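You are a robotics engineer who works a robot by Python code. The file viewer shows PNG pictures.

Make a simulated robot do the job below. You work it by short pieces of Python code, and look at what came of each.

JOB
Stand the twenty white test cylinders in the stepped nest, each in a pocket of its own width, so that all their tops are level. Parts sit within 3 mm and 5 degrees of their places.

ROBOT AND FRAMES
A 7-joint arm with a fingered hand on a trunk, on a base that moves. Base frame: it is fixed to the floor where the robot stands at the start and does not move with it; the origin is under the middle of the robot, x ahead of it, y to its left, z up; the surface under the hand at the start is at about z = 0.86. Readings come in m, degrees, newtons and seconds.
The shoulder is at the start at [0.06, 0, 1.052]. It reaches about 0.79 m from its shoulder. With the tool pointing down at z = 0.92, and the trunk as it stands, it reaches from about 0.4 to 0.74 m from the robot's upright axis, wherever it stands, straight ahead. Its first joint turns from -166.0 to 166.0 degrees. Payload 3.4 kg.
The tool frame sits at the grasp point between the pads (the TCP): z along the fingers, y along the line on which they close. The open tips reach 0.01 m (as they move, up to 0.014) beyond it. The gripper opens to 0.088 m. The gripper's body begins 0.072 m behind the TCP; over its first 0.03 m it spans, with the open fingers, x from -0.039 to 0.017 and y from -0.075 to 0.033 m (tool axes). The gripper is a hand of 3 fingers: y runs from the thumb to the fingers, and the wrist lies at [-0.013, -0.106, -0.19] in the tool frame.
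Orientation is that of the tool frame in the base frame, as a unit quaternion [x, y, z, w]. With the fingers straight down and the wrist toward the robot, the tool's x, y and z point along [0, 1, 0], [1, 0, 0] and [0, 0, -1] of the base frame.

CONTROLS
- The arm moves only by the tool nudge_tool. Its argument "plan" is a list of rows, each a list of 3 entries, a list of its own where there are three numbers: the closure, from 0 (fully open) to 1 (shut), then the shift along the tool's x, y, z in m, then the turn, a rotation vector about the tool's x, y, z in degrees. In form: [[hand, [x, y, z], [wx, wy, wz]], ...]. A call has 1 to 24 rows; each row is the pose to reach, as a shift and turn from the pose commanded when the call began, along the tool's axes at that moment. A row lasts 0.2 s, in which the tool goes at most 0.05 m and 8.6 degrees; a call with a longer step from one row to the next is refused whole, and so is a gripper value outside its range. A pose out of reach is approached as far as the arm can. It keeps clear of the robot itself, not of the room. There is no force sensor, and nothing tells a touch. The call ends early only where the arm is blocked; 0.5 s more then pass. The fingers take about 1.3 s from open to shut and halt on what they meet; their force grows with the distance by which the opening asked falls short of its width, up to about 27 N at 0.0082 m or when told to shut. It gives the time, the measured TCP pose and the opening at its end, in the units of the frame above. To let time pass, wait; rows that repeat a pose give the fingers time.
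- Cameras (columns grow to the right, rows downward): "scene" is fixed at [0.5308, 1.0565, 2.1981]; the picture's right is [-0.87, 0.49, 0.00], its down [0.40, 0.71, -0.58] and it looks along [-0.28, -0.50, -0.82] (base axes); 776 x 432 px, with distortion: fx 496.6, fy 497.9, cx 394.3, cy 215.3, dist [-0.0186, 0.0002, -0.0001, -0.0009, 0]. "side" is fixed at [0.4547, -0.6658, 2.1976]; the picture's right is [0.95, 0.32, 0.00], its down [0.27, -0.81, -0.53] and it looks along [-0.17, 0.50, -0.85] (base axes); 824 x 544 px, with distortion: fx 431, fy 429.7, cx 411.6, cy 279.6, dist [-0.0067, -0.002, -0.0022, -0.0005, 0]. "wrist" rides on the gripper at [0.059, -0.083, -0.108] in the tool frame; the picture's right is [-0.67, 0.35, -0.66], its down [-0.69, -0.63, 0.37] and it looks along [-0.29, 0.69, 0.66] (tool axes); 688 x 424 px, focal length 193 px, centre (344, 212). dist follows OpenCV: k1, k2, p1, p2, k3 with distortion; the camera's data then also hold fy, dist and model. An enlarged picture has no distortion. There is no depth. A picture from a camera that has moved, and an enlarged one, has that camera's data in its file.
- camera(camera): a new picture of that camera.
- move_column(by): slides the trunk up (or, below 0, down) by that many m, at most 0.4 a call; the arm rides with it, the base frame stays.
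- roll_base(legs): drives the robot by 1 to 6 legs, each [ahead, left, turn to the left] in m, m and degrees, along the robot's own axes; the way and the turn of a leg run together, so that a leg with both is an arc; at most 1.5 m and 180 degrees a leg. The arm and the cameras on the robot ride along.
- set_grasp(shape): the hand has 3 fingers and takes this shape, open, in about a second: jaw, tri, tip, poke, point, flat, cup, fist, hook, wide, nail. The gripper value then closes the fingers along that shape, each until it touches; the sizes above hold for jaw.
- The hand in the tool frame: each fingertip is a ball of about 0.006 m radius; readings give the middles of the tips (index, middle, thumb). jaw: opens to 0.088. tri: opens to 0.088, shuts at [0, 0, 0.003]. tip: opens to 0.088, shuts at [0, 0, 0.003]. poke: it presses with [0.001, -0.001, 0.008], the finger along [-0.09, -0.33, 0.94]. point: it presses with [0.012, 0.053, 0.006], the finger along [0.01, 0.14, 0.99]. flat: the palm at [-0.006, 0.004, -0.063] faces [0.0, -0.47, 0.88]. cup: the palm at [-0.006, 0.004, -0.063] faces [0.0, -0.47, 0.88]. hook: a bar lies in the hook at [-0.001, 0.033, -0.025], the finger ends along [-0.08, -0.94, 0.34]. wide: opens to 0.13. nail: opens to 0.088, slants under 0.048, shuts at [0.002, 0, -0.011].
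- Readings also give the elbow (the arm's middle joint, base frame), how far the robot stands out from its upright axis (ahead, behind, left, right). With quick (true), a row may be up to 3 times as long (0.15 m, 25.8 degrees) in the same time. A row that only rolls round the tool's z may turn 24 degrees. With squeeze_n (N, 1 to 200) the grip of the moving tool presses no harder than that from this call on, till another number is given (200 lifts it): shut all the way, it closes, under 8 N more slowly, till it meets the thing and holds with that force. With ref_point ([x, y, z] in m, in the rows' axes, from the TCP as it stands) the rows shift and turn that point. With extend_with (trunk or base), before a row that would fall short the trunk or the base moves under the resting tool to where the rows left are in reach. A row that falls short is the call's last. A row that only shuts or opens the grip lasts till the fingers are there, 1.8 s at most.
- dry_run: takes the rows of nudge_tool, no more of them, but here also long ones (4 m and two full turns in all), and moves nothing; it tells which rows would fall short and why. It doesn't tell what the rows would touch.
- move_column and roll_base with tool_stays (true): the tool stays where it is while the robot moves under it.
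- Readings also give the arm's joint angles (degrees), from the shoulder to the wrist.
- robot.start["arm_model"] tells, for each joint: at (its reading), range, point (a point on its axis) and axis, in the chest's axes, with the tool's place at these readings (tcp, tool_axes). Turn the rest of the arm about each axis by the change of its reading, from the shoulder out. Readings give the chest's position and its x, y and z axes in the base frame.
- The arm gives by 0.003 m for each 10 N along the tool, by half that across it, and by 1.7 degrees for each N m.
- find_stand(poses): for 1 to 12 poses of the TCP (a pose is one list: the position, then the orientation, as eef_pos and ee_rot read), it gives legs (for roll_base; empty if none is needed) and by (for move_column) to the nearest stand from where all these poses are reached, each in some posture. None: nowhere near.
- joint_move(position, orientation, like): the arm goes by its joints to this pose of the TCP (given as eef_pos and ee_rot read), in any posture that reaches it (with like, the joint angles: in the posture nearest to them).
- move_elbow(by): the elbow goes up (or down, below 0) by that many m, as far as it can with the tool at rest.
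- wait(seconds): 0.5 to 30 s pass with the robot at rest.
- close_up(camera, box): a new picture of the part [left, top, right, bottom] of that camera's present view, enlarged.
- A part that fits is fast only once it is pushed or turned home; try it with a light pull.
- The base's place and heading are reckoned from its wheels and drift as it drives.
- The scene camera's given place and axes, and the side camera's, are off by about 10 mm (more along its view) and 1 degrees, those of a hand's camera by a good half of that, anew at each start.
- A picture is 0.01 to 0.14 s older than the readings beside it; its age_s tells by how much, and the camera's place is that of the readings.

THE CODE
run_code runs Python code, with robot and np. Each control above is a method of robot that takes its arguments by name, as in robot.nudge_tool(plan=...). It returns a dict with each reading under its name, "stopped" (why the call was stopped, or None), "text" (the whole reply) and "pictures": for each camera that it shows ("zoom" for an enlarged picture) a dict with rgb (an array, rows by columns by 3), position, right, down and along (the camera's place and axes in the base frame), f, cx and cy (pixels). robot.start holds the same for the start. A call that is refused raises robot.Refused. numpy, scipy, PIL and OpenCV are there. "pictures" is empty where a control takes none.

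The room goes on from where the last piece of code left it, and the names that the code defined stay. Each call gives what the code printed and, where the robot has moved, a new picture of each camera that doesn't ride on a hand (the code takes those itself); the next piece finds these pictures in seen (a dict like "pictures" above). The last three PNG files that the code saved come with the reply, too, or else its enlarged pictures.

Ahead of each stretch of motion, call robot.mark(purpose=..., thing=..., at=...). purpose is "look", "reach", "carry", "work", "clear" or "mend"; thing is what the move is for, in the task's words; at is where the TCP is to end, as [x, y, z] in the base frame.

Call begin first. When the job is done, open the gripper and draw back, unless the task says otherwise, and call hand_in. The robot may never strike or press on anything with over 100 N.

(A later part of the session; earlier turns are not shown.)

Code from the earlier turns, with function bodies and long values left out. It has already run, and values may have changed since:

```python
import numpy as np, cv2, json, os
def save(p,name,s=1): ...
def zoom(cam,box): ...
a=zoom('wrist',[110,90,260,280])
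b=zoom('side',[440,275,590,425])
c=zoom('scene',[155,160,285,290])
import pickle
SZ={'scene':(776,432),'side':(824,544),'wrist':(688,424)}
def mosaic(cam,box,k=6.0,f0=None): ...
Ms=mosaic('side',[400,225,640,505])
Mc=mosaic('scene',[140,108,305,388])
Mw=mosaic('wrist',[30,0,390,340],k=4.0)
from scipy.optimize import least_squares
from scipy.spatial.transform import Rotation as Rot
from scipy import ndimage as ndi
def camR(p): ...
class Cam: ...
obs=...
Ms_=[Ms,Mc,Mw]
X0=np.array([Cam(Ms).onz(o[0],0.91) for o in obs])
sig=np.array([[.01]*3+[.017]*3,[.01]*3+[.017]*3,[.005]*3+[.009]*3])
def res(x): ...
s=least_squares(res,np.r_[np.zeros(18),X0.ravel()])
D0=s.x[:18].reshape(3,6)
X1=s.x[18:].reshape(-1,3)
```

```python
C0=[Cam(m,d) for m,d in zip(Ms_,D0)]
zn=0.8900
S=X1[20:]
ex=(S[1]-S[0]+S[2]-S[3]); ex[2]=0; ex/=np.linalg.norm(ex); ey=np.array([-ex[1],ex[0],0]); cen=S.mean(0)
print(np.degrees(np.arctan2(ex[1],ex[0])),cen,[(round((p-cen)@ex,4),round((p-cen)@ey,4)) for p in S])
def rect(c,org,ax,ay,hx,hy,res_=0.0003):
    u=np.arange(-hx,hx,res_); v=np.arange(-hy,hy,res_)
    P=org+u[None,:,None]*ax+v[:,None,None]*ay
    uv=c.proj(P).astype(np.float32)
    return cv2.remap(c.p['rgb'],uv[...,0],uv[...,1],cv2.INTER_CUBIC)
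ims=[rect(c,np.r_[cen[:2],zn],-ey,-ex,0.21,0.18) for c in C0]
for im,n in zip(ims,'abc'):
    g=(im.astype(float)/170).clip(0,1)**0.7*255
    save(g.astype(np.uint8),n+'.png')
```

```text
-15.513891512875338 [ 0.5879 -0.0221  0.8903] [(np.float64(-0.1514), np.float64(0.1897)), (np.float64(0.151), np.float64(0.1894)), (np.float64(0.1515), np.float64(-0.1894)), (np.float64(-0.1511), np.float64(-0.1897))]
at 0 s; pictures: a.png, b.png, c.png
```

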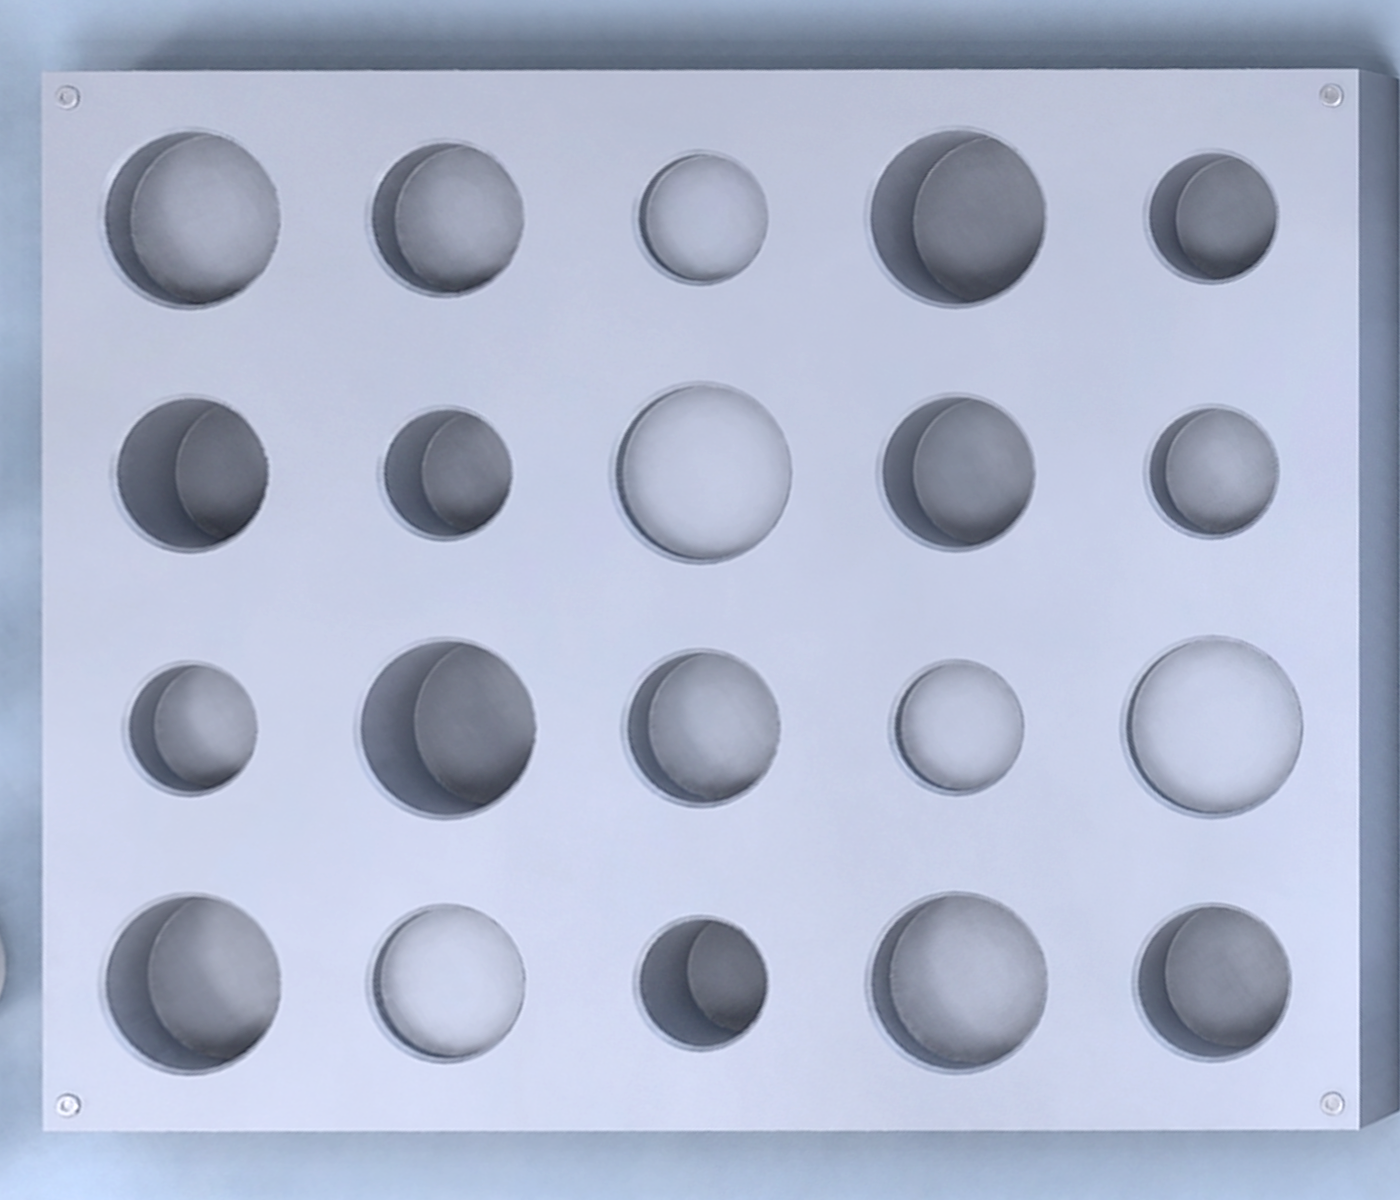

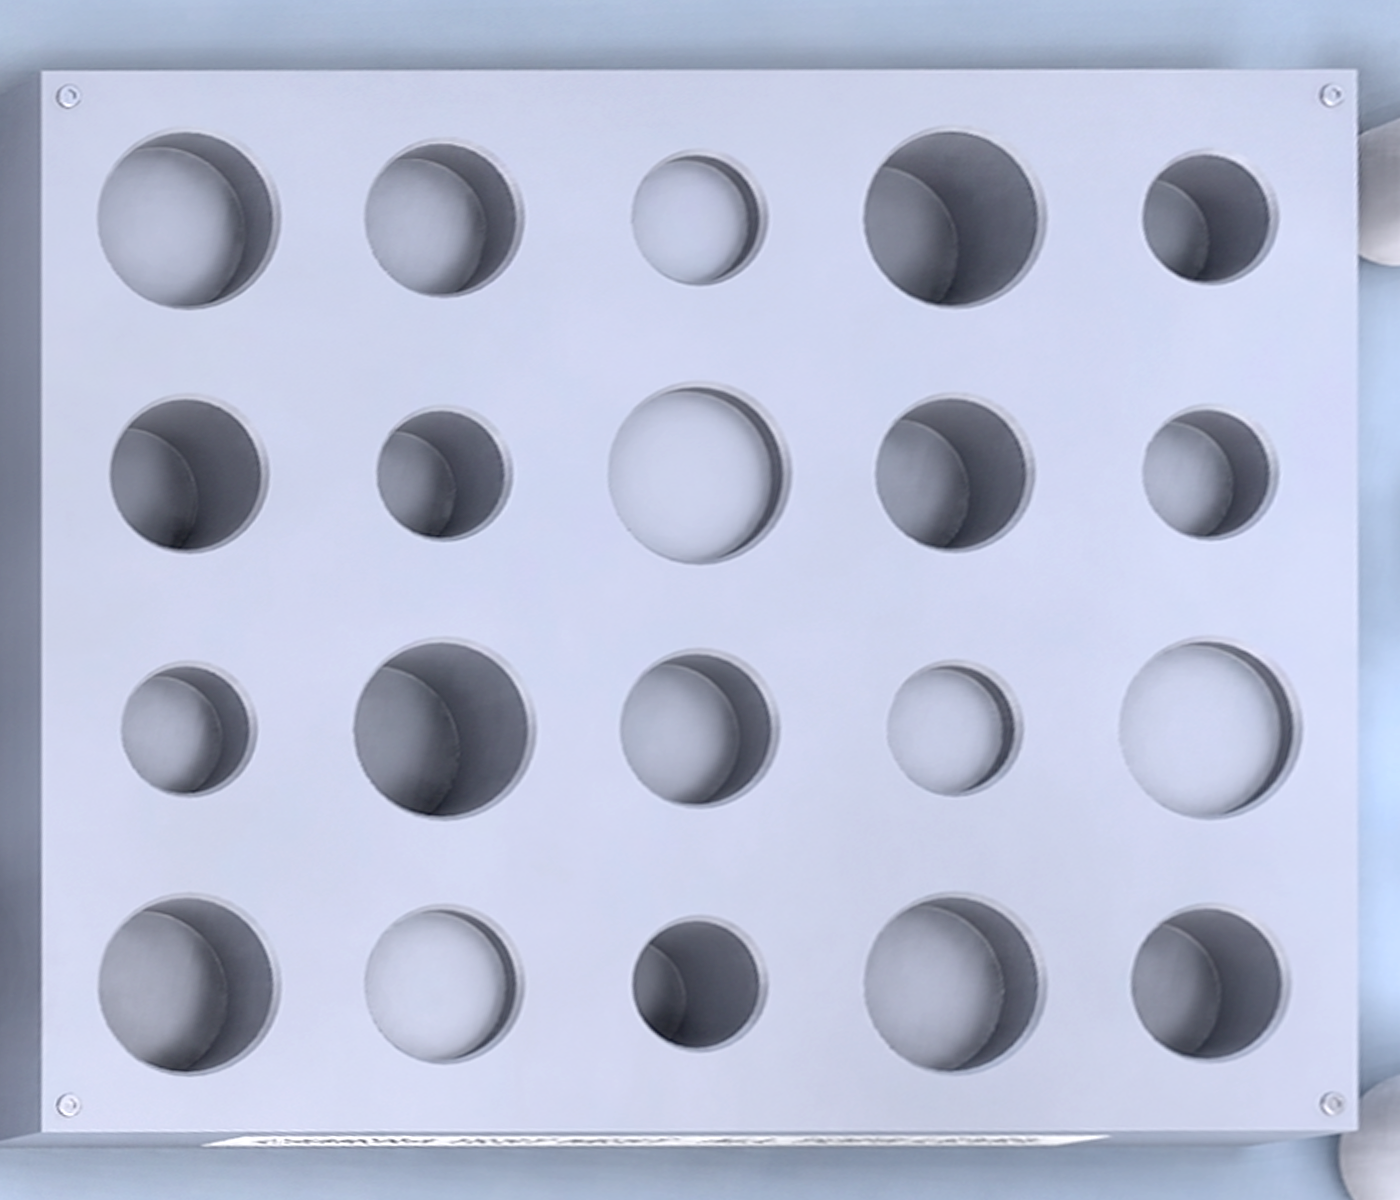

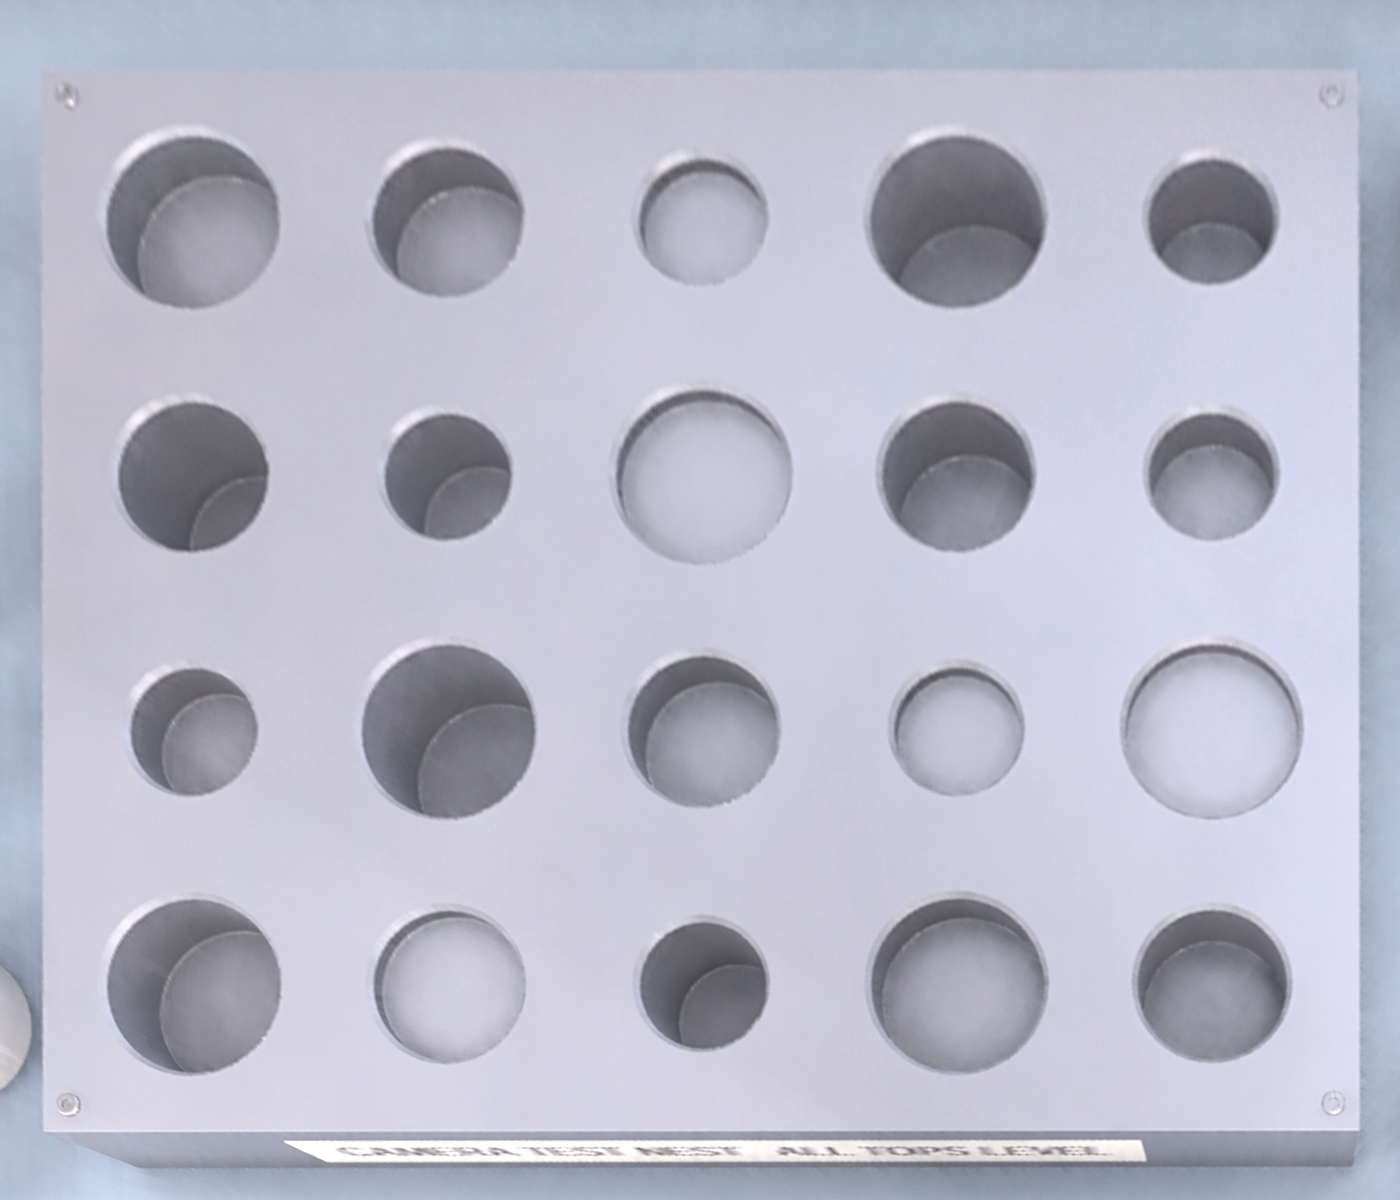

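```python
def gray(p): return p['rgb'].astype(np.float32).mean(2)
def samp(g,uv): return ndi.map_coordinates(g,[uv[...,1],uv[...,0]],order=1,mode='nearest')
def circ(c,r,th): 
    return np.asarray(c)+np.stack([r*np.cos(th),r*np.sin(th),0*th*r],-1)
G0=[gray(m) for m in Ms_]
pitch=0.07665
rimD=np.array([[55,48,41,55,41],[48,41,55,48,41],[41,55,48,41,55],[55,48,41,55,48]])/1000
PK=[]
for i in range(4):
    for j in range(5):
        c=np.r_[cen[:2],zn]+ex*pitch*(1.5-i)+ey*pitch*(2-j)
        r=rimD[i,j]/2-0.0015
        ds=np.arange(0.003,0.036,0.00025); out=[]
        for cam,g in zip(C0,G0):
            v=c-cam.c; a0=np.arctan2(v[1],v[0]); th=a0+np.linspace(-0.5,0.5,40)
            prof=np.array([np.log(samp(g,cam.proj(circ(c-[0,0,d],r,th)))).mean() for d in ds])
            gr=ndi.gaussian_filter1d(prof,1.5,order=1); gr[:6]=0
            out.append(ds[np.argmax(gr)])
        PK.append(dict(i=i,j=j,c=c,D=2*r,depth=np.median(out)))
        print(i,j,c,round(2*r,4),np.array(out))
```

```text
0 0 [0.7397 0.0949 0.89  ] 0.052 [0.013  0.0135 0.0133]
0 1 [0.7192 0.021  0.89  ] 0.045 [0.013  0.0135 0.0133]
0 2 [ 0.6987 -0.0528  0.89  ] 0.038 [0.005  0.0058 0.0053]
0 3 [ 0.6782 -0.1267  0.89  ] 0.052 [0.029  0.0298 0.0293]
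0 4 [ 0.6577 -0.2005  0.89  ] 0.038 [0.021  0.0218 0.021 ]
1 0 [0.6659 0.1154 0.89  ] 0.045 [0.0293 0.0298 0.0295]
1 1 [0.6454 0.0415 0.89  ] 0.038 [0.0213 0.0218 0.0213]
1 2 [ 0.6249 -0.0323  0.89  ] 0.052 [0.005  0.0058 0.0053]
1 3 [ 0.6044 -0.1062  0.89  ] 0.045 [0.0213 0.0218 0.021 ]
1 4 [ 0.5839 -0.18    0.89  ] 0.038 [0.0133 0.0138 0.013 ]
2 0 [0.592  0.1359 0.89  ] 0.038 [0.0133 0.0135 0.0135]
2 1 [0.5715 0.062  0.89  ] 0.052 [0.0293 0.0295 0.0295]
2 2 [ 0.551  -0.0118  0.89  ] 0.045 [0.0133 0.0135 0.0133]
2 3 [ 0.5305 -0.0857  0.89  ] 0.038 [0.0053 0.0058 0.005 ]
2 4 [ 0.51   -0.1595  0.89  ] 0.052 [0.0053 0.0055 0.0048]
3 0 [0.5181 0.1564 0.89  ] 0.052 [0.0215 0.0215 0.0215]
3 1 [0.4976 0.0825 0.89  ] 0.045 [0.0055 0.0058 0.0055]
3 2 [0.4771 0.0087 0.89  ] 0.038 [0.0298 0.0295 0.0295]
3 3 [ 0.4566 -0.0652  0.89  ] 0.052 [0.0135 0.0135 0.013 ]
3 4 [ 0.4361 -0.139   0.89  ] 0.045 [0.0218 0.0215 0.0208]
at 0 s; pictures: none, as the robot has not moved
```

```python
CY=[]
for k in range(20):
    c=X1[k]; out=[]; zb=[]
    for cam,g in zip(C0[:2],G0[:2]):
        v=c-cam.c; a0=np.arctan2(v[1],v[0]); th=a0+np.linspace(-1.2,1.2,60)
        rs=np.arange(0.014,0.03,0.0001)
        prof=np.array([np.median(samp(g,cam.proj(circ(c,r,th)))) for r in rs])
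        gr=ndi.gaussian_filter1d(prof,2,order=1); out.append(2*rs[np.argmin(gr)])
    r=np.mean(out)/2
    for cam,g in zip(C0[:2],G0[:2]):
        v=c-cam.c; a0=np.arctan2(v[1],v[0])+np.pi; th=a0+np.linspace(-0.7,0.7,40)
        zs=np.arange(0.845,0.875,0.0002)
        prof=np.array([np.median(samp(g,cam.proj(circ([c[0],c[1],z],r,th)))) for z in zs])
        gr=ndi.gaussian_filter1d(prof,2,order=1); zb.append(zs[np.argmax(gr)])
    CY.append(dict(c=c.copy(),D=2*r)); print(k,c,np.array(out),np.array(zb))
im=Mc['rgb'][950:1250,630:930]; save(im,'a.png',4)
```

```text
0 [0.4892 0.2918 0.9033] [0.0358 0.0358] [0.8548 0.8546]
1 [0.536  0.3466 0.8962] [0.0422 0.0414] [0.8548 0.8526]
2 [0.5465 0.2561 0.9198] [0.0494 0.0496] [0.8544 0.8544]
3 [0.6161 0.2578 0.9116] [0.0352 0.036 ] [0.8544 0.8548]
4 [0.6316 0.3853 0.9032] [0.036  0.0364] [0.855  0.8554]
5 [0.7011 0.3221 0.8959] [0.0496 0.0494] [0.8546 0.8542]
6 [0.6793 0.2361 0.9118] [0.0426 0.0422] [0.855 0.854]
7 [0.7502 0.4027 0.9201] [0.0422 0.0426] [0.8548 0.8544]
8 [0.7865 0.2157 0.9042] [0.049  0.0492] [0.8542 0.8544]
9 [0.8202 0.2997 0.9116] [0.0356 0.0362] [0.8548 0.8554]
10 [0.8498 0.3671 0.8961] [0.0352 0.0352] [0.8458 0.8542]
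11 [ 0.3656 -0.2197  0.9112] [0.0498 0.0502] [0.8642 0.8548]
12 [ 0.371  -0.3075  0.919 ] [0.0498 0.0508] [0.8544 0.8566]
13 [ 0.4537 -0.2988  0.9195] [0.036  0.0356] [0.8546 0.8546]
14 [ 0.5354 -0.2978  0.8954] [0.0496 0.05  ] [0.8594 0.8548]
15 [ 0.4615 -0.3791  0.9104] [0.0432 0.0448] [0.8628 0.8686]
16 [ 0.652  -0.2914  0.9035] [0.0432 0.0424] [0.8544 0.8666]
17 [ 0.6292 -0.3663  0.9041] [0.042  0.0422] [0.8516 0.855 ]
18 [ 0.4843 -0.4683  0.8953] [0.036  0.0356] [0.8588 0.8548]
19 [ 0.5706 -0.4591  0.9042] [0.0492 0.0488] [0.8488 0.8548]
at 0 s; pictures: a.png
```

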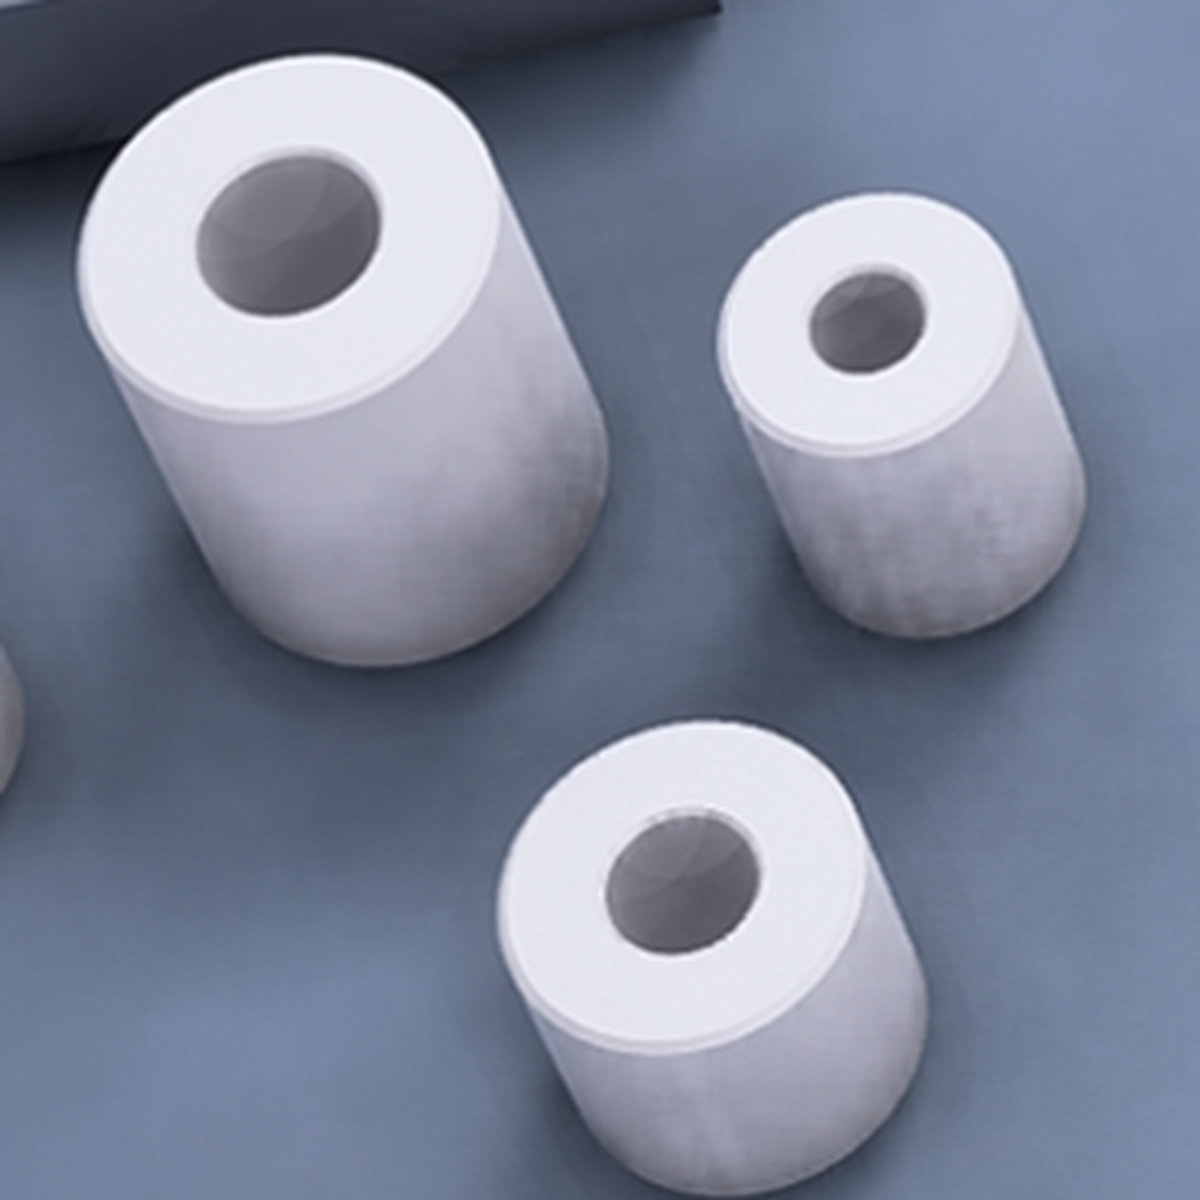

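```python
def nf(P): 
    P=np.asarray(P); return np.stack([(P-cen)@ex,(P-cen)@ey],-1)
cs,cc,cw=C0
for uv in [(700,2),(450,370),(5,1000),(1384,278),(795,2),(0,1420)]:
    P=cs.onz(uv,0.854); print('side',uv,P,nf(P))
for uv in [(806,16),(900,650),(990,1200),(83,132)]:
    P=cc.onz(uv,0.854); print('scene',uv,P,nf(P))
print('robot',nf([0,0,0]))
A=mosaic('side',[290,230,470,430],k=4); save(A,'a.png')
B=mosaic('scene',[210,10,460,340],k=3); save(B,'b.png')
Cc=mosaic('scene',[215,45,300,110],k=6); save(Cc,'c.png',2)
print(A['f'],A['cx'],A['cy'],B['f'],B['cx'],B['cy'])
```

```text
side (700, 2) [0.4982 0.4975 0.854 ] [-0.2254  0.4766]
side (450, 370) [0.4086 0.164  0.854 ] [-0.2226  0.1314]
side (5, 1000) [ 0.2783 -0.2916  0.854 ] [-0.2262 -0.3425]
side (1384, 278) [0.9463 0.4099 0.854 ] [0.2298 0.5121]
side (795, 2) [0.5588 0.517  0.854 ] [-0.1723  0.5117]
side (0, 1420) [ 0.345  -0.4894  0.854 ] [-0.1091 -0.5153]
scene (806, 16) [ 0.2336 -0.4519  0.854 ] [-0.2265 -0.5089]
scene (900, 650) [0.3737 0.0544 0.854 ] [-0.2268  0.0164]
scene (990, 1200) [0.4609 0.3844 0.854 ] [-0.2311  0.3577]
scene (83, 132) [ 0.6724 -0.5759  0.854 ] [ 0.2295 -0.511 ]
robot [-0.5724 -0.136 ]
1711.0 487.0 198.0 1485.5 554.0 618.0
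at 0 s; pictures: a.png, b.png, c.png
```

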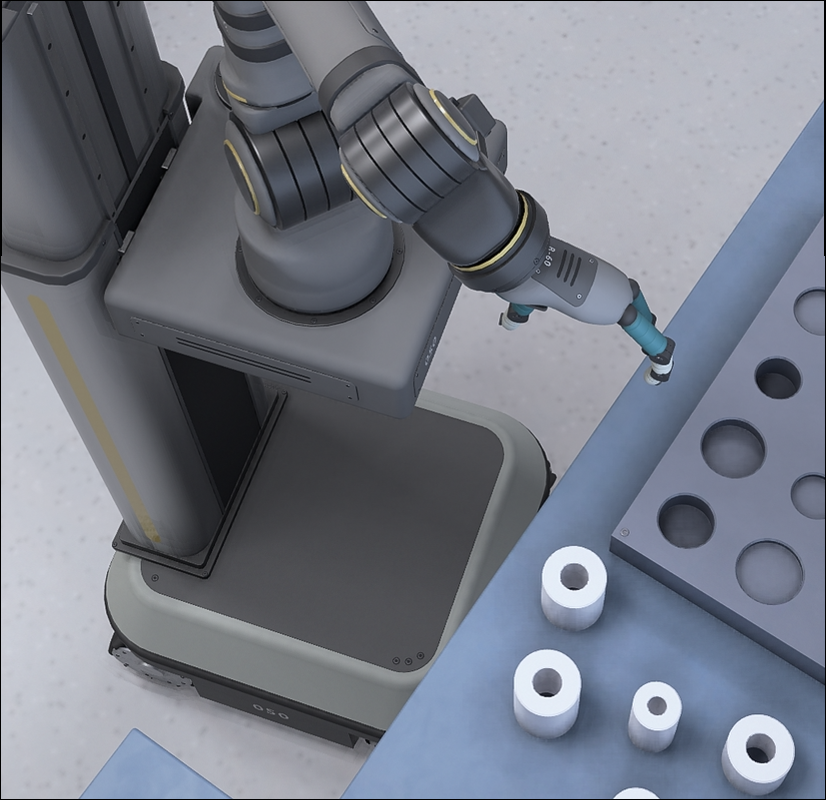

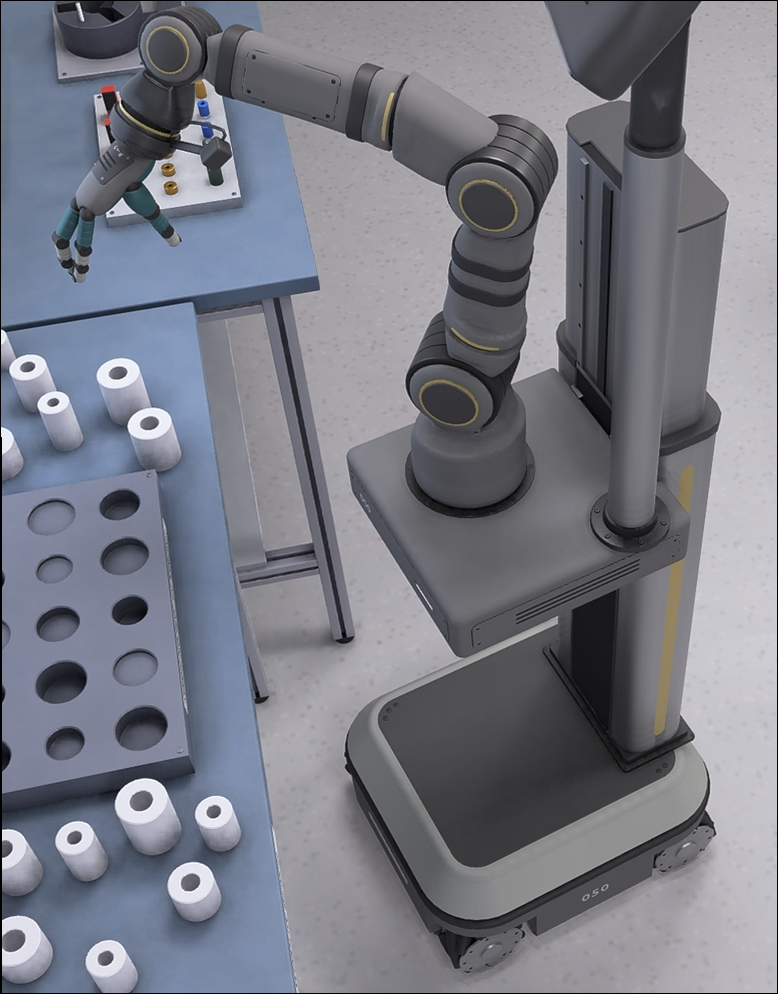

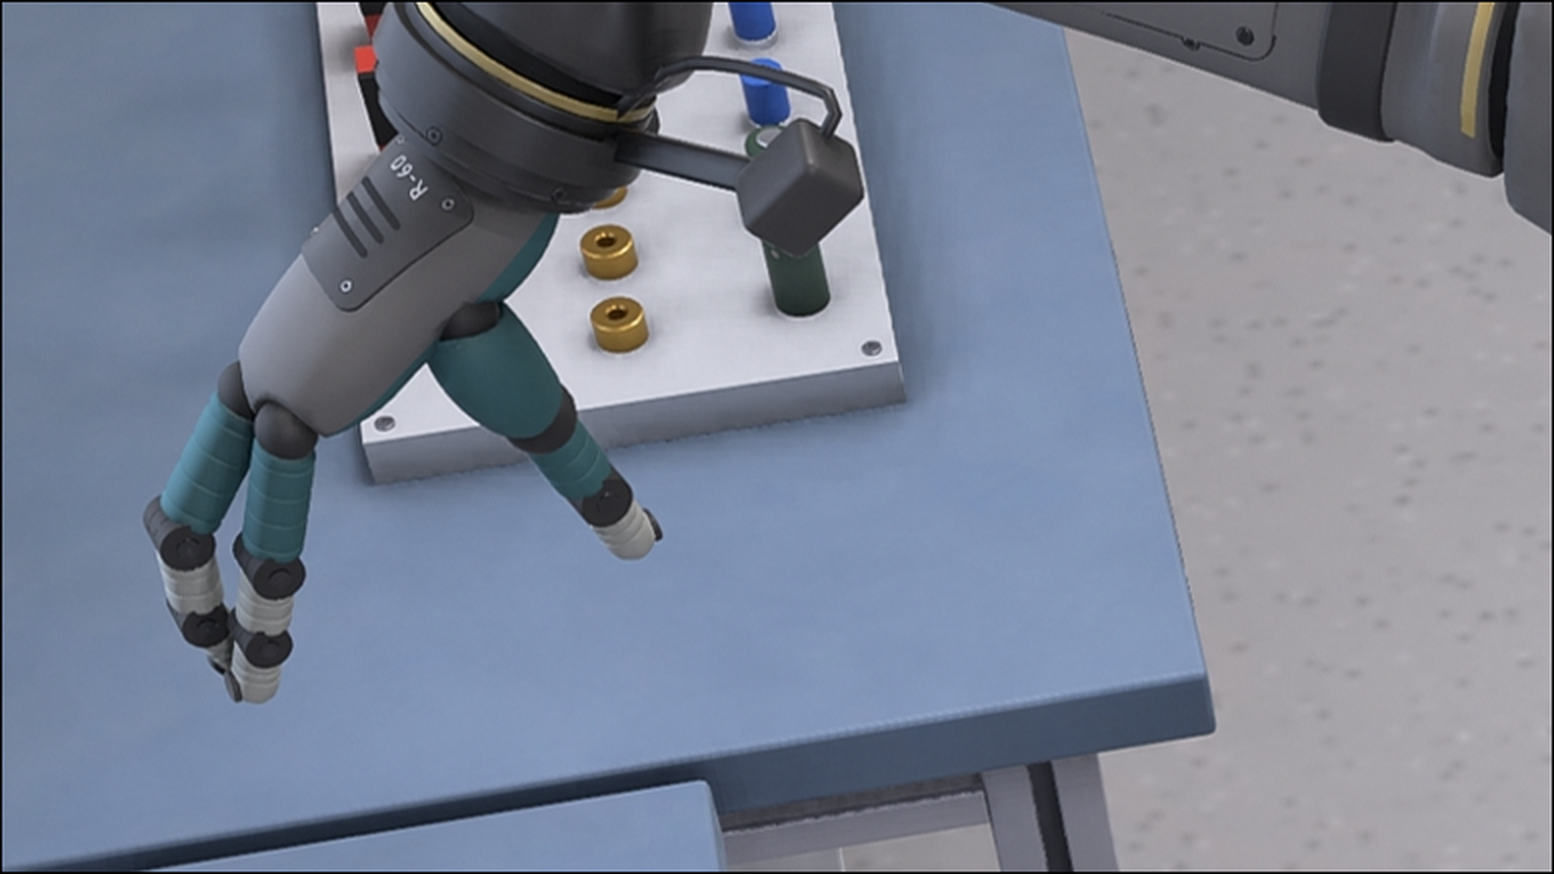

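```python
# --- world model in the NEST frame: origin nest top centre, x=ex, y=ey, z up; table at -0.036
sc=0.077/0.07665
Rn=np.array([ex,ey,[0,0,1]]).T; On=np.r_[cen[:2],zn]
def w2n(P): return (np.asarray(P)-On)@Rn*sc
class NC(Cam):
    def __init__(s,p,R,c):
        s.R=R;s.c=np.array(c,float);s.f=p['f'];s.cx=p['cx'];s.cy=p['cy'];s.p=p
    def moved(s,d): return NC(s.p,Rot.from_rotvec(d[3:6]).as_matrix()@s.R,s.c+d[:3])
    def on(s,p): return NC(p,s.R,s.c)
N0=[NC(c.p,Rn.T@c.R,w2n(c.c)) for c in C0]
DW=[0.036,0.043,0.050]; HH=[0.042,0.050,0.058,0.066]; ZT=-0.036
for p in PK:
    p['w']=int(round((p['D']-0.038)/0.007)); p['h']=int(round((p['depth']-0.0055)/0.008)); p['n']=np.array([0.077*(1.5-p['i']),0.077*(2-p['j']),0.]); p['full']=None
for c in CY:
    c['w']=int(round((c['D']-0.036)/0.007)); c['h']=int(round((c['c'][2]-0.8956)/0.008)); c['n']=w2n(c['c']); c['n'][2]=ZT+HH[c['h']]; c['state']='table'
print(sorted((p['w'],p['h']) for p in PK)==sorted((c['w'],c['h']) for c in CY))
def find_edges(cam,g,P,Pout,sign,w,sig=1.0,thr=1.5):
    """P 3D pts, Pout pts displaced outward along the curve normal (dict with tangent). sign=+1: brighter outward"""
    pass
def search(g,u,n,sign,w,sig=1.0):
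    t=np.arange(-w-3,w+3.01,0.5)
    pr=samp(g,u[:,None,:]+t[None,:,None]*n[:,None,:])
    gr=ndi.gaussian_filter1d(pr,sig*2,order=1,axis=1)*2
    gr=np.abs(gr) if sign==0 else gr*sign
    gr2=gr.copy(); gr2[:,:6]=-1e9; gr2[:,-6:]=-1e9
    k=gr2.argmax(1); i=np.arange(len(u))
    a,b,c=gr[i,k-1],gr[i,k],gr[i,k+1]
    ok=(b>=a)&(b>=c)
    off=np.where(ok,0.5*(a-c)/np.minimum(a-2*b+c,-1e-6),0)
    q=u+(t[k]+off*0.5)[:,None]*n
    H,W=g.shape
    ok&=(u[:,0]>w+4)&(u[:,0]<W-w-5)&(u[:,1]>w+4)&(u[:,1]<H-w-5)&(pr.min(1)>2)
    return q,b,ok
def cnormal(cam,c,r,th):
    u=cam.proj(circ(c,r,th)); t=cam.proj(circ(c,r,th+0.01))-u; n=np.stack([t[:,1],-t[:,0]],1); n/=np.linalg.norm(n,axis=1)[:,None]
    o=cam.proj(circ(c,r*1.01,th))-u; n*=np.sign((n*o).sum(1))[:,None]; return u,n
def hidden(cam,P,skip=(),mg=0.002):
    h=np.zeros(len(P),bool); d=cam.c-P
    for k,c in enumerate(CY):
        if k in skip or c['state']=='hand': continue
        top=c['n'][2]+mg; r=DW[c['w']]/2+mg
        t1=np.clip((top-P[:,2])/d[:,2],0,1); 
        t=np.clip(((c['n'][:2]-P[:,:2])*d[:,:2]).sum(1)/(d[:,:2]**2).sum(1),0,t1)
        h|=(np.linalg.norm(P[:,:2]+t[:,None]*d[:,:2]-c['n'][:2],axis=1)<r)&(t1>0)
    return h
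def hole_pts(cam,c,R,ch,cz,n=48):
    """dark opening of a chamfered hole: per angle the inner one of (R+ch, 0) and (R,-cz)"""
    th=np.linspace(0,2*np.pi,n,endpoint=False)
    u1,nn=cnormal(cam,c,R+ch,th); u2=cam.proj(circ(np.asarray(c)-[0,0,cz],R,th))
    up=((u1-u2)*nn).sum(1)<0
    return th,up,np.where(up[:,None],u1,u2),nn
def nest_edges():
    L=[]
    for a,b in (((.16,.1985),(.16,-.1985)),((.16,-.1985),(-.16,-.1985)),((-.16,-.1985),(-.16,.1985)),((-.16,.1985),(.16,.1985))):
        t=np.linspace(0.04,0.96,30)[:,None]; L.append((np.c_[np.array(a)*(1-t)+np.array(b)*t,np.zeros(30)],np.r_[np.subtract(b,a),0]))
    return L
# BA: cams(18) + chamfer(ch,cz,dR) + nest half size(2) + cyl(20x3) + bore ratio, bore chamfer, dD
par=np.r_[np.zeros(18),0.0015,0.0015,0.0,0,0,np.array([c['n'] for c in CY]).ravel(),0.4,0.0008,0,0.0008]
def unpack(x): return [c.moved(d) for c,d in zip(N0,x[:18].reshape(3,6))],x[18:23],x[23:83].reshape(20,3),x[83:]
for it,w in enumerate((5,3,2.5)):
    cams,(ch,cz,dR,sx,sy),XC,(br,bch,dD,och)=unpack(par); O=[]
    for ci,(cam,g) in enumerate(zip(cams,G0)):
        for k,p in enumerate(PK):
            R=DW[p['w']]/2+0.001+dR
            th,up,u,nn=hole_pts(cam,p['n'],R,ch,cz); q,b,ok=search(g,u,nn,1,w); ok&=(b>4)&~hidden(cam,circ(p['n'],R,th))
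            O.append(('p',ci,k,th[ok],up[ok],q[ok],nn[ok]))
        for k,c in enumerate(CY):
            if obs[k][ci] is None: continue
            R=DW[c['w']]/2
            th,up,u,nn=hole_pts(cam,XC[k],R*br,bch,bch,24); q,b,ok=search(g,u,nn,1,w); ok&=(b>6)
            O.append(('b',ci,k,th[ok],up[ok],q[ok],nn[ok]))
            v=XC[k]-cam.c; th=np.arctan2(v[1],v[0])+np.linspace(-1.4,1.4,20)
            u,nn=cnormal(cam,XC[k]-[0,0,och],R+dD,th); q,b,ok=search(g,u,nn,-1,w); ok&=(b>6)
            O.append(('t',ci,k,th[ok],None,q[ok],nn[ok]))
            th=np.arctan2(v[1],v[0])+np.pi+np.linspace(-1.3,1.3,20); cb=np.r_[XC[k][:2],ZT+och]
            u,nn=cnormal(cam,cb,R+dD,th); q,b,ok=search(g,u,nn,-1,w); ok&=(b>4)&~hidden(cam,circ(cb,R,th),skip=(k,))
            O.append(('f',ci,k,th[ok],None,q[ok],nn[ok]))
    def res(x,split=False):
        cams,(ch,cz,dR,sx,sy),XC,(br,bch,dD,och)=unpack(x); r=[]
        for ty,ci,k,th,up,q,nn in O:
            if ty=='p':
                R=DW[PK[k]['w']]/2+0.001+dR; P=np.where(up[:,None],circ(PK[k]['n'],R+ch,th),circ(PK[k]['n']-[0,0,cz],R,th))
            elif ty=='b':
                R=DW[CY[k]['w']]/2*br; P=np.where(up[:,None],circ(XC[k],R+bch,th),circ(XC[k]-[0,0,bch],R,th))
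            elif ty=='t': P=circ(XC[k]-[0,0,och],DW[CY[k]['w']]/2+dD,th)
            else: P=circ(np.r_[XC[k][:2],ZT+och],DW[CY[k]['w']]/2+dD,th)
            r.append(((cams[ci].proj(P)-q)*nn).sum(1))
        if split: return r
        r.append([(ch-cz)/0.0002,sx,sy])
        return np.concatenate(r)
    s=least_squares(res,par,loss='soft_l1',f_scale=0.4,x_scale=0.001,max_nfev=15); par=s.x
    print(it,len(s.fun),np.median(np.abs(s.fun)),par[18:21],par[83:])
rr=res(par,True)
for ty in 'pbtf':
    print(ty,[ (round(float(np.median(np.concatenate([r for r,o in zip(rr,O) if o[0]==ty and o[1]==ci]))),2),round(float(np.median(np.abs(np.concatenate([r for r,o in zip(rr,O) if o[0]==ty and o[1]==ci])))),2)) for ci in range(3)])
N1,_,XC,_=unpack(par)
for k,c in enumerate(CY): print(k,c['w'],c['h'],XC[k],round((XC[k][2]-ZT-HH[c['h']])*1000,2))
```

```text
True
0 6147 0.21473916199686946 [-0.0002  0.0004  0.0004] [0.427  0.0021 0.0001 0.0022]
1 6122 0.21128928969710573 [-0.      0.0002  0.0004] [0.4277 0.0025 0.0001 0.0025]
2 6107 0.2122179449807412 [0.0001 0.0002 0.0004] [0.4277 0.0023 0.0001 0.0024]
p [(-0.13, 0.27), (0.04, 0.19), (0.12, 0.26)]
b [(0.09, 0.72), (0.17, 0.65), (0.25, 0.59)]
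t [(0.03, 0.08), (0.02, 0.07), (-0.08, 0.16)]
f [(0.03, 0.14), (0.01, 0.12), (-0.07, 0.13)]
0 0 1 [-0.1794  0.2774  0.0173] 3.26
1 1 0 [-0.1486  0.3434  0.0093] 3.29
2 2 3 [-0.1142  0.2581  0.0337] 3.71
3 0 2 [-0.0472  0.2783  0.0254] 3.41
4 0 1 [-0.0665  0.4059  0.0172] 3.23
5 2 0 [0.0177 0.3636 0.0093] 3.3
6 1 2 [0.0198 0.2746 0.0255] 3.47
7 1 3 [0.0438 0.4546 0.0336] 3.56
8 2 1 [0.129  0.2833 0.0173] 3.34
9 0 2 [0.1392 0.3734 0.0253] 3.33
10 0 0 [0.1498 0.447  0.0091] 3.1
11 2 2 [-0.1623 -0.2509  0.0258] 3.76
12 2 3 [-0.1337 -0.3345  0.0337] 3.68
13 0 3 [-0.0559 -0.3037  0.0335] 3.48
14 2 0 [ 0.0232 -0.281   0.0093] 3.3
15 1 2 [-0.0268 -0.3796  0.0254] 3.41
16 1 1 [ 0.1344 -0.2435  0.0173] 3.29
17 1 1 [ 0.1324 -0.3226  0.0172] 3.23
18 0 0 [ 0.0191 -0.4598  0.009 ] 3.04
19 2 1 [ 0.1005 -0.4281  0.0172] 3.22
at 0 s; pictures: none, as the robot has not moved
```

```python
def crop(cam,P,h=100,s=4,gam=1):
    u=cam.proj(np.array(P)); x,y=int(u[0]),int(u[1]); M=np.array([[s,0,-(x-h)*s+(s-1)/2],[0,s,-(y-h)*s+(s-1)/2]],float)
    im=cv2.warpAffine(cam.p['rgb'],M,(2*h*s,2*h*s),flags=cv2.INTER_CUBIC); return im
ims=[crop(N0[0],PK[18]['n'],62,5),crop(N0[1],PK[18]['n'],62,5),crop(N0[2],PK[18]['n'],62,5)]
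im=np.hstack(ims); save(((im/170.).clip(0,1)*255).astype(np.uint8),'a.png')
ims=[crop(N0[0],CY[11]['n'],78,4),crop(N0[1],CY[11]['n'],78,4),crop(N0[2],CY[11]['n'],78,4)]
im=np.hstack(ims); save((((im/255.)**2.5)*255).astype(np.uint8),'b.png')
```

```text
at 0 s; pictures: a.png, b.png
```

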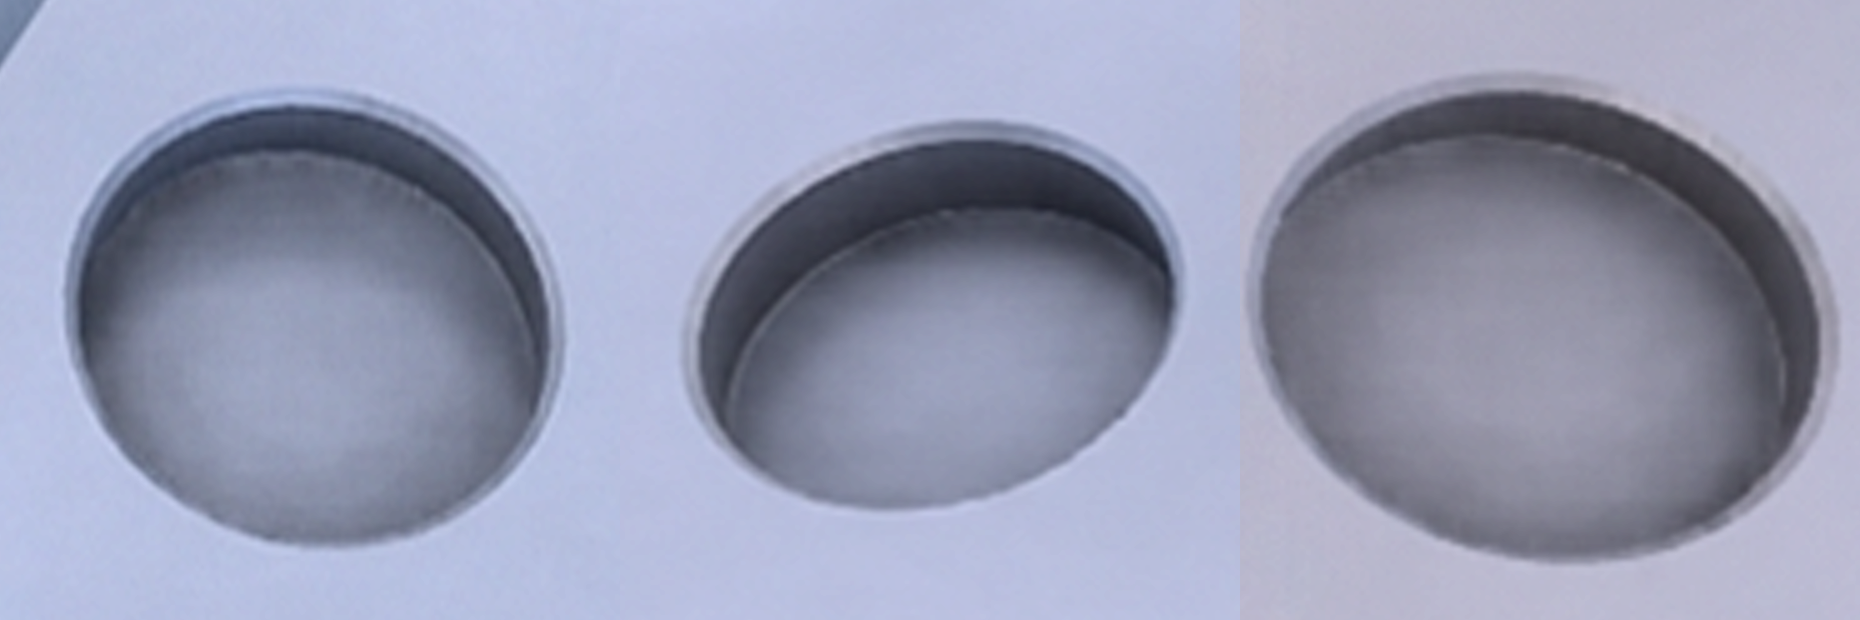

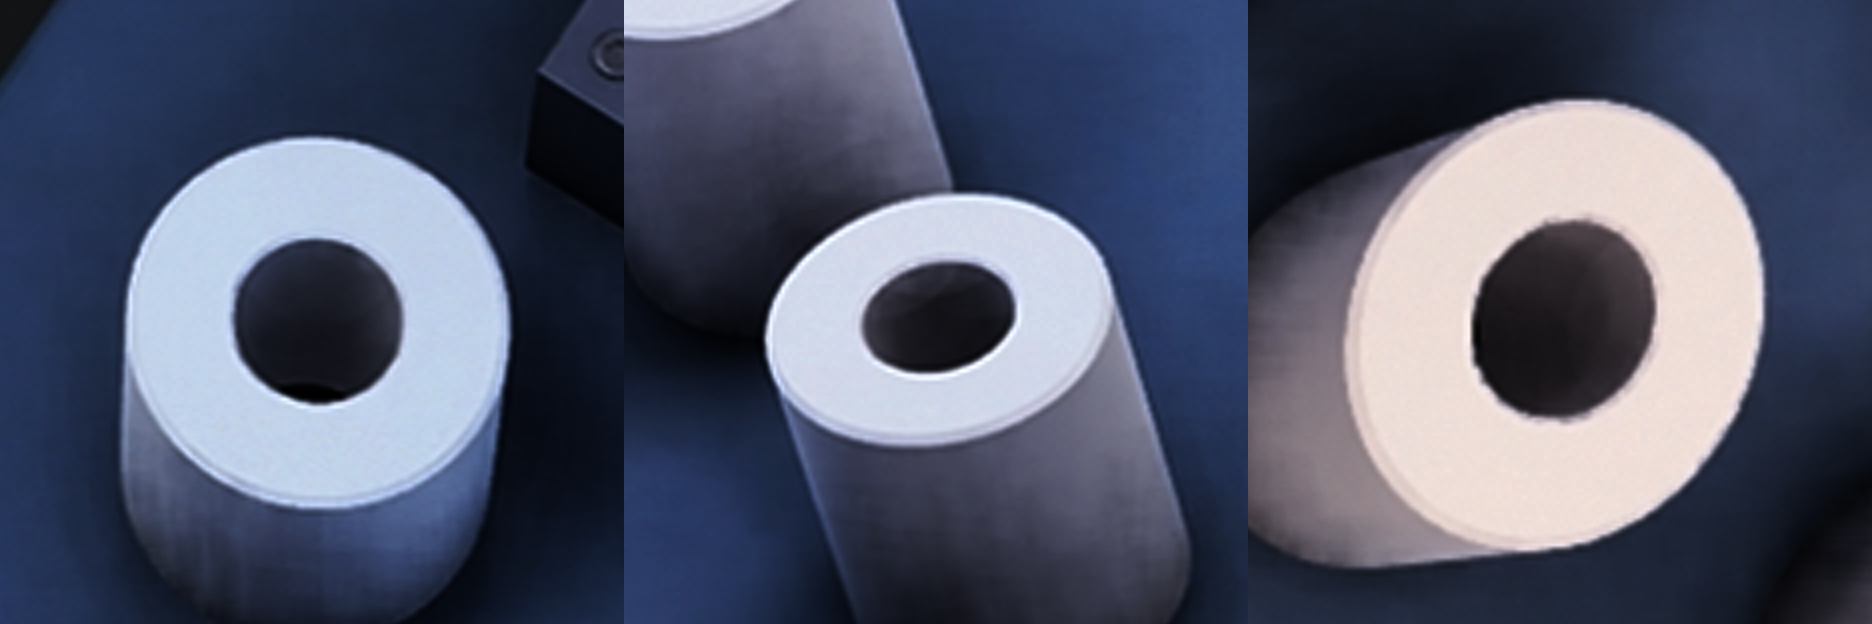

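```python
def line_pts(hx,hy,z=0.,n=30):
    t=np.linspace(-0.92,0.92,n); o=np.ones(n)
    return [(np.c_[hx*o,hy*t,z*o],np.array([1.,0,0])),(np.c_[-hx*o,hy*t,z*o],np.array([-1.,0,0])),(np.c_[hx*t,hy*o,z*o],np.array([0,1.,0])),(np.c_[hx*t,-hy*o,z*o],np.array([0,-1.,0]))]
def lnormal(cam,P,out):
    u=cam.proj(P); t=cam.proj(P+np.cross(out,[0,0,1])*0.001)-u; n=np.stack([t[:,1],-t[:,0]],1); n/=np.linalg.norm(n,axis=1)[:,None]
    n*=np.sign((n*(cam.proj(P+out*0.001)-u)).sum(1))[:,None]; return u,n
par=np.r_[np.zeros(18),ZT,0.001,0.0014,0.16,0.1985,np.array([c['n'] for c in CY]).ravel(),0.42,0.001,0,0.001]
for it,w in enumerate((5,3,2.5)):
    cams,(zt,cz,dR,hx,hy),XC,(br,bch,dD,och)=unpack(par); O=[]
    for ci,(cam,g) in enumerate(zip(cams,G0)):
        for k,p in enumerate(PK):
            R=DW[p['w']]/2+dR; th=np.linspace(0,2*np.pi,40,endpoint=False)
            u,nn=cnormal(cam,p['n']-[0,0,cz],R,th); q,b,ok=search(g,u,nn,1,w); ok&=(b>5)&~hidden(cam,circ(p['n'],R,th))
            O.append(('p',ci,k,th[ok],None,q[ok],nn[ok]))
        for k,(P,out) in enumerate(line_pts(hx,hy)):
            u,nn=lnormal(cam,P,out); q,b,ok=search(g,u,nn,0,w); ok&=(b>3)&~hidden(cam,P)
            O.append(('l',ci,k,ok,None,q[ok],nn[ok]))
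        for k,c in enumerate(CY):
            if obs[k][ci] is None: continue
            R=DW[c['w']]/2; th=np.linspace(0,2*np.pi,20,endpoint=False)
            u,nn=cnormal(cam,XC[k]-[0,0,bch],R*br,th); q,b,ok=search(g,u,nn,1,w); ok&=(b>6)
            O.append(('b',ci,k,th[ok],None,q[ok],nn[ok]))
            v=XC[k]-cam.c; th=np.linspace(0,2*np.pi,36,endpoint=False)
            u,nn=cnormal(cam,XC[k]-[0,0,och],R+dD,th); q,b,ok=search(g,u,nn,-1,w); ok&=(b>6)
            O.append(('t',ci,k,th[ok],None,q[ok],nn[ok]))
            th=np.arctan2(v[1],v[0])+np.pi+np.linspace(-1.3,1.3,20); cb=np.r_[XC[k][:2],zt+och]
            u,nn=cnormal(cam,cb,R+dD,th); q,b,ok=search(g,u,nn,-1,w); ok&=(b>4)&~hidden(cam,circ(cb,R,th),skip=(k,))
            O.append(('f',ci,k,th[ok],None,q[ok],nn[ok]))
    def res(x,split=False):
        cams,(zt,cz,dR,hx,hy),XC,(br,bch,dD,och)=unpack(x); r=[]; LP=line_pts(hx,hy)
        for ty,ci,k,th,up,q,nn in O:
            if ty=='p': P=circ(PK[k]['n']-[0,0,cz],DW[PK[k]['w']]/2+dR,th)
            elif ty=='l': P=LP[k][0][th]
            elif ty=='b': P=circ(XC[k]-[0,0,bch],DW[CY[k]['w']]/2*br,th)
            elif ty=='t': P=circ(XC[k]-[0,0,och],DW[CY[k]['w']]/2+dD,th)
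            else: P=circ(np.r_[XC[k][:2],zt+och],DW[CY[k]['w']]/2+dD,th)
            r.append(((cams[ci].proj(P)-q)*nn).sum(1))
        if split: return r
        r.append([(och-0.001)/0.00001])
        return np.concatenate(r)
    s=least_squares(res,par,loss='soft_l1',f_scale=0.4,x_scale=0.001,max_nfev=15); par=s.x
    print(it,len(s.fun),np.median(np.abs(s.fun)),par[18:23]*1000,par[83:]*1000)
rr=res(par,True)
for ty in 'plbtf':
    print(ty,[ (round(float(np.median(np.concatenate([r for r,o in zip(rr,O) if o[0]==ty and o[1]==ci]))),2),round(float(np.median(np.abs(np.concatenate([r for r,o in zip(rr,O) if o[0]==ty and o[1]==ci])))),2)) for ci in range(3)])
N1,_,XC,_=unpack(par)
for k,c in enumerate(CY): print(k,c['w'],c['h'],XC[k],round((XC[k][2]-ZT-HH[c['h']])*1000,2))
print([c.c for c in N1])
```

```text
0 6626 0.20718165519117115 [-35.8064   1.7374   1.4165 159.9329 198.3852] [420.4801   0.5634   0.2894   1.014 ]
1 6602 0.18976165697921293 [-35.8918   1.6591   1.4152 159.9929 198.3532] [426.9859   0.58     0.2982   0.9999]
2 6579 0.18221396336506396 [-35.8841   1.6528   1.4096 159.9866 198.3504] [426.8327   0.5756   0.2967   1.    ]
p [(-0.12, 0.24), (0.07, 0.19), (0.13, 0.26)]
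l [(-0.02, 0.09), (0.05, 0.09), (0.05, 0.09)]
b [(0.1, 0.76), (0.14, 0.74), (0.37, 0.69)]
t [(0.03, 0.11), (0.01, 0.11), (-0.15, 0.17)]
f [(0.12, 0.16), (0.03, 0.12), (-0.08, 0.16)]
0 0 1 [-0.1793  0.2773  0.0142] 0.16
1 1 0 [-0.1486  0.3433  0.006 ] 0.03
2 2 3 [-0.1142  0.258   0.0304] 0.43
3 0 2 [-0.0472  0.2783  0.0223] 0.27
4 0 1 [-0.0665  0.4058  0.0141] 0.09
5 2 0 [0.0177 0.3635 0.006 ] 0.04
6 1 2 [0.0198 0.2745 0.0223] 0.27
7 1 3 [0.0439 0.4545 0.0303] 0.31
8 2 1 [0.1291 0.2833 0.0141] 0.14
9 0 2 [0.1392 0.3734 0.0222] 0.22
10 0 0 [0.1499 0.4469 0.006 ] -0.02
11 2 2 [-0.1623 -0.2509  0.0224] 0.43
12 2 3 [-0.1337 -0.3346  0.0304] 0.42
13 0 3 [-0.0559 -0.3037  0.0304] 0.39
14 2 0 [ 0.0232 -0.2811  0.0061] 0.06
15 1 2 [-0.0268 -0.3796  0.0222] 0.22
16 1 1 [ 0.1344 -0.2435  0.0141] 0.11
17 1 1 [ 0.1324 -0.3226  0.0141] 0.07
18 0 0 [ 0.0191 -0.4599  0.0059] -0.1
19 2 1 [ 0.1006 -0.4282  0.014 ] -0.02
[array([ 0.0503, -0.6593,  1.3206]), array([-0.3396,  1.0304,  1.3041]), array([-0.2999, -0.17  ,  0.4233])]
at 0 s; pictures: none, as the robot has not moved
```

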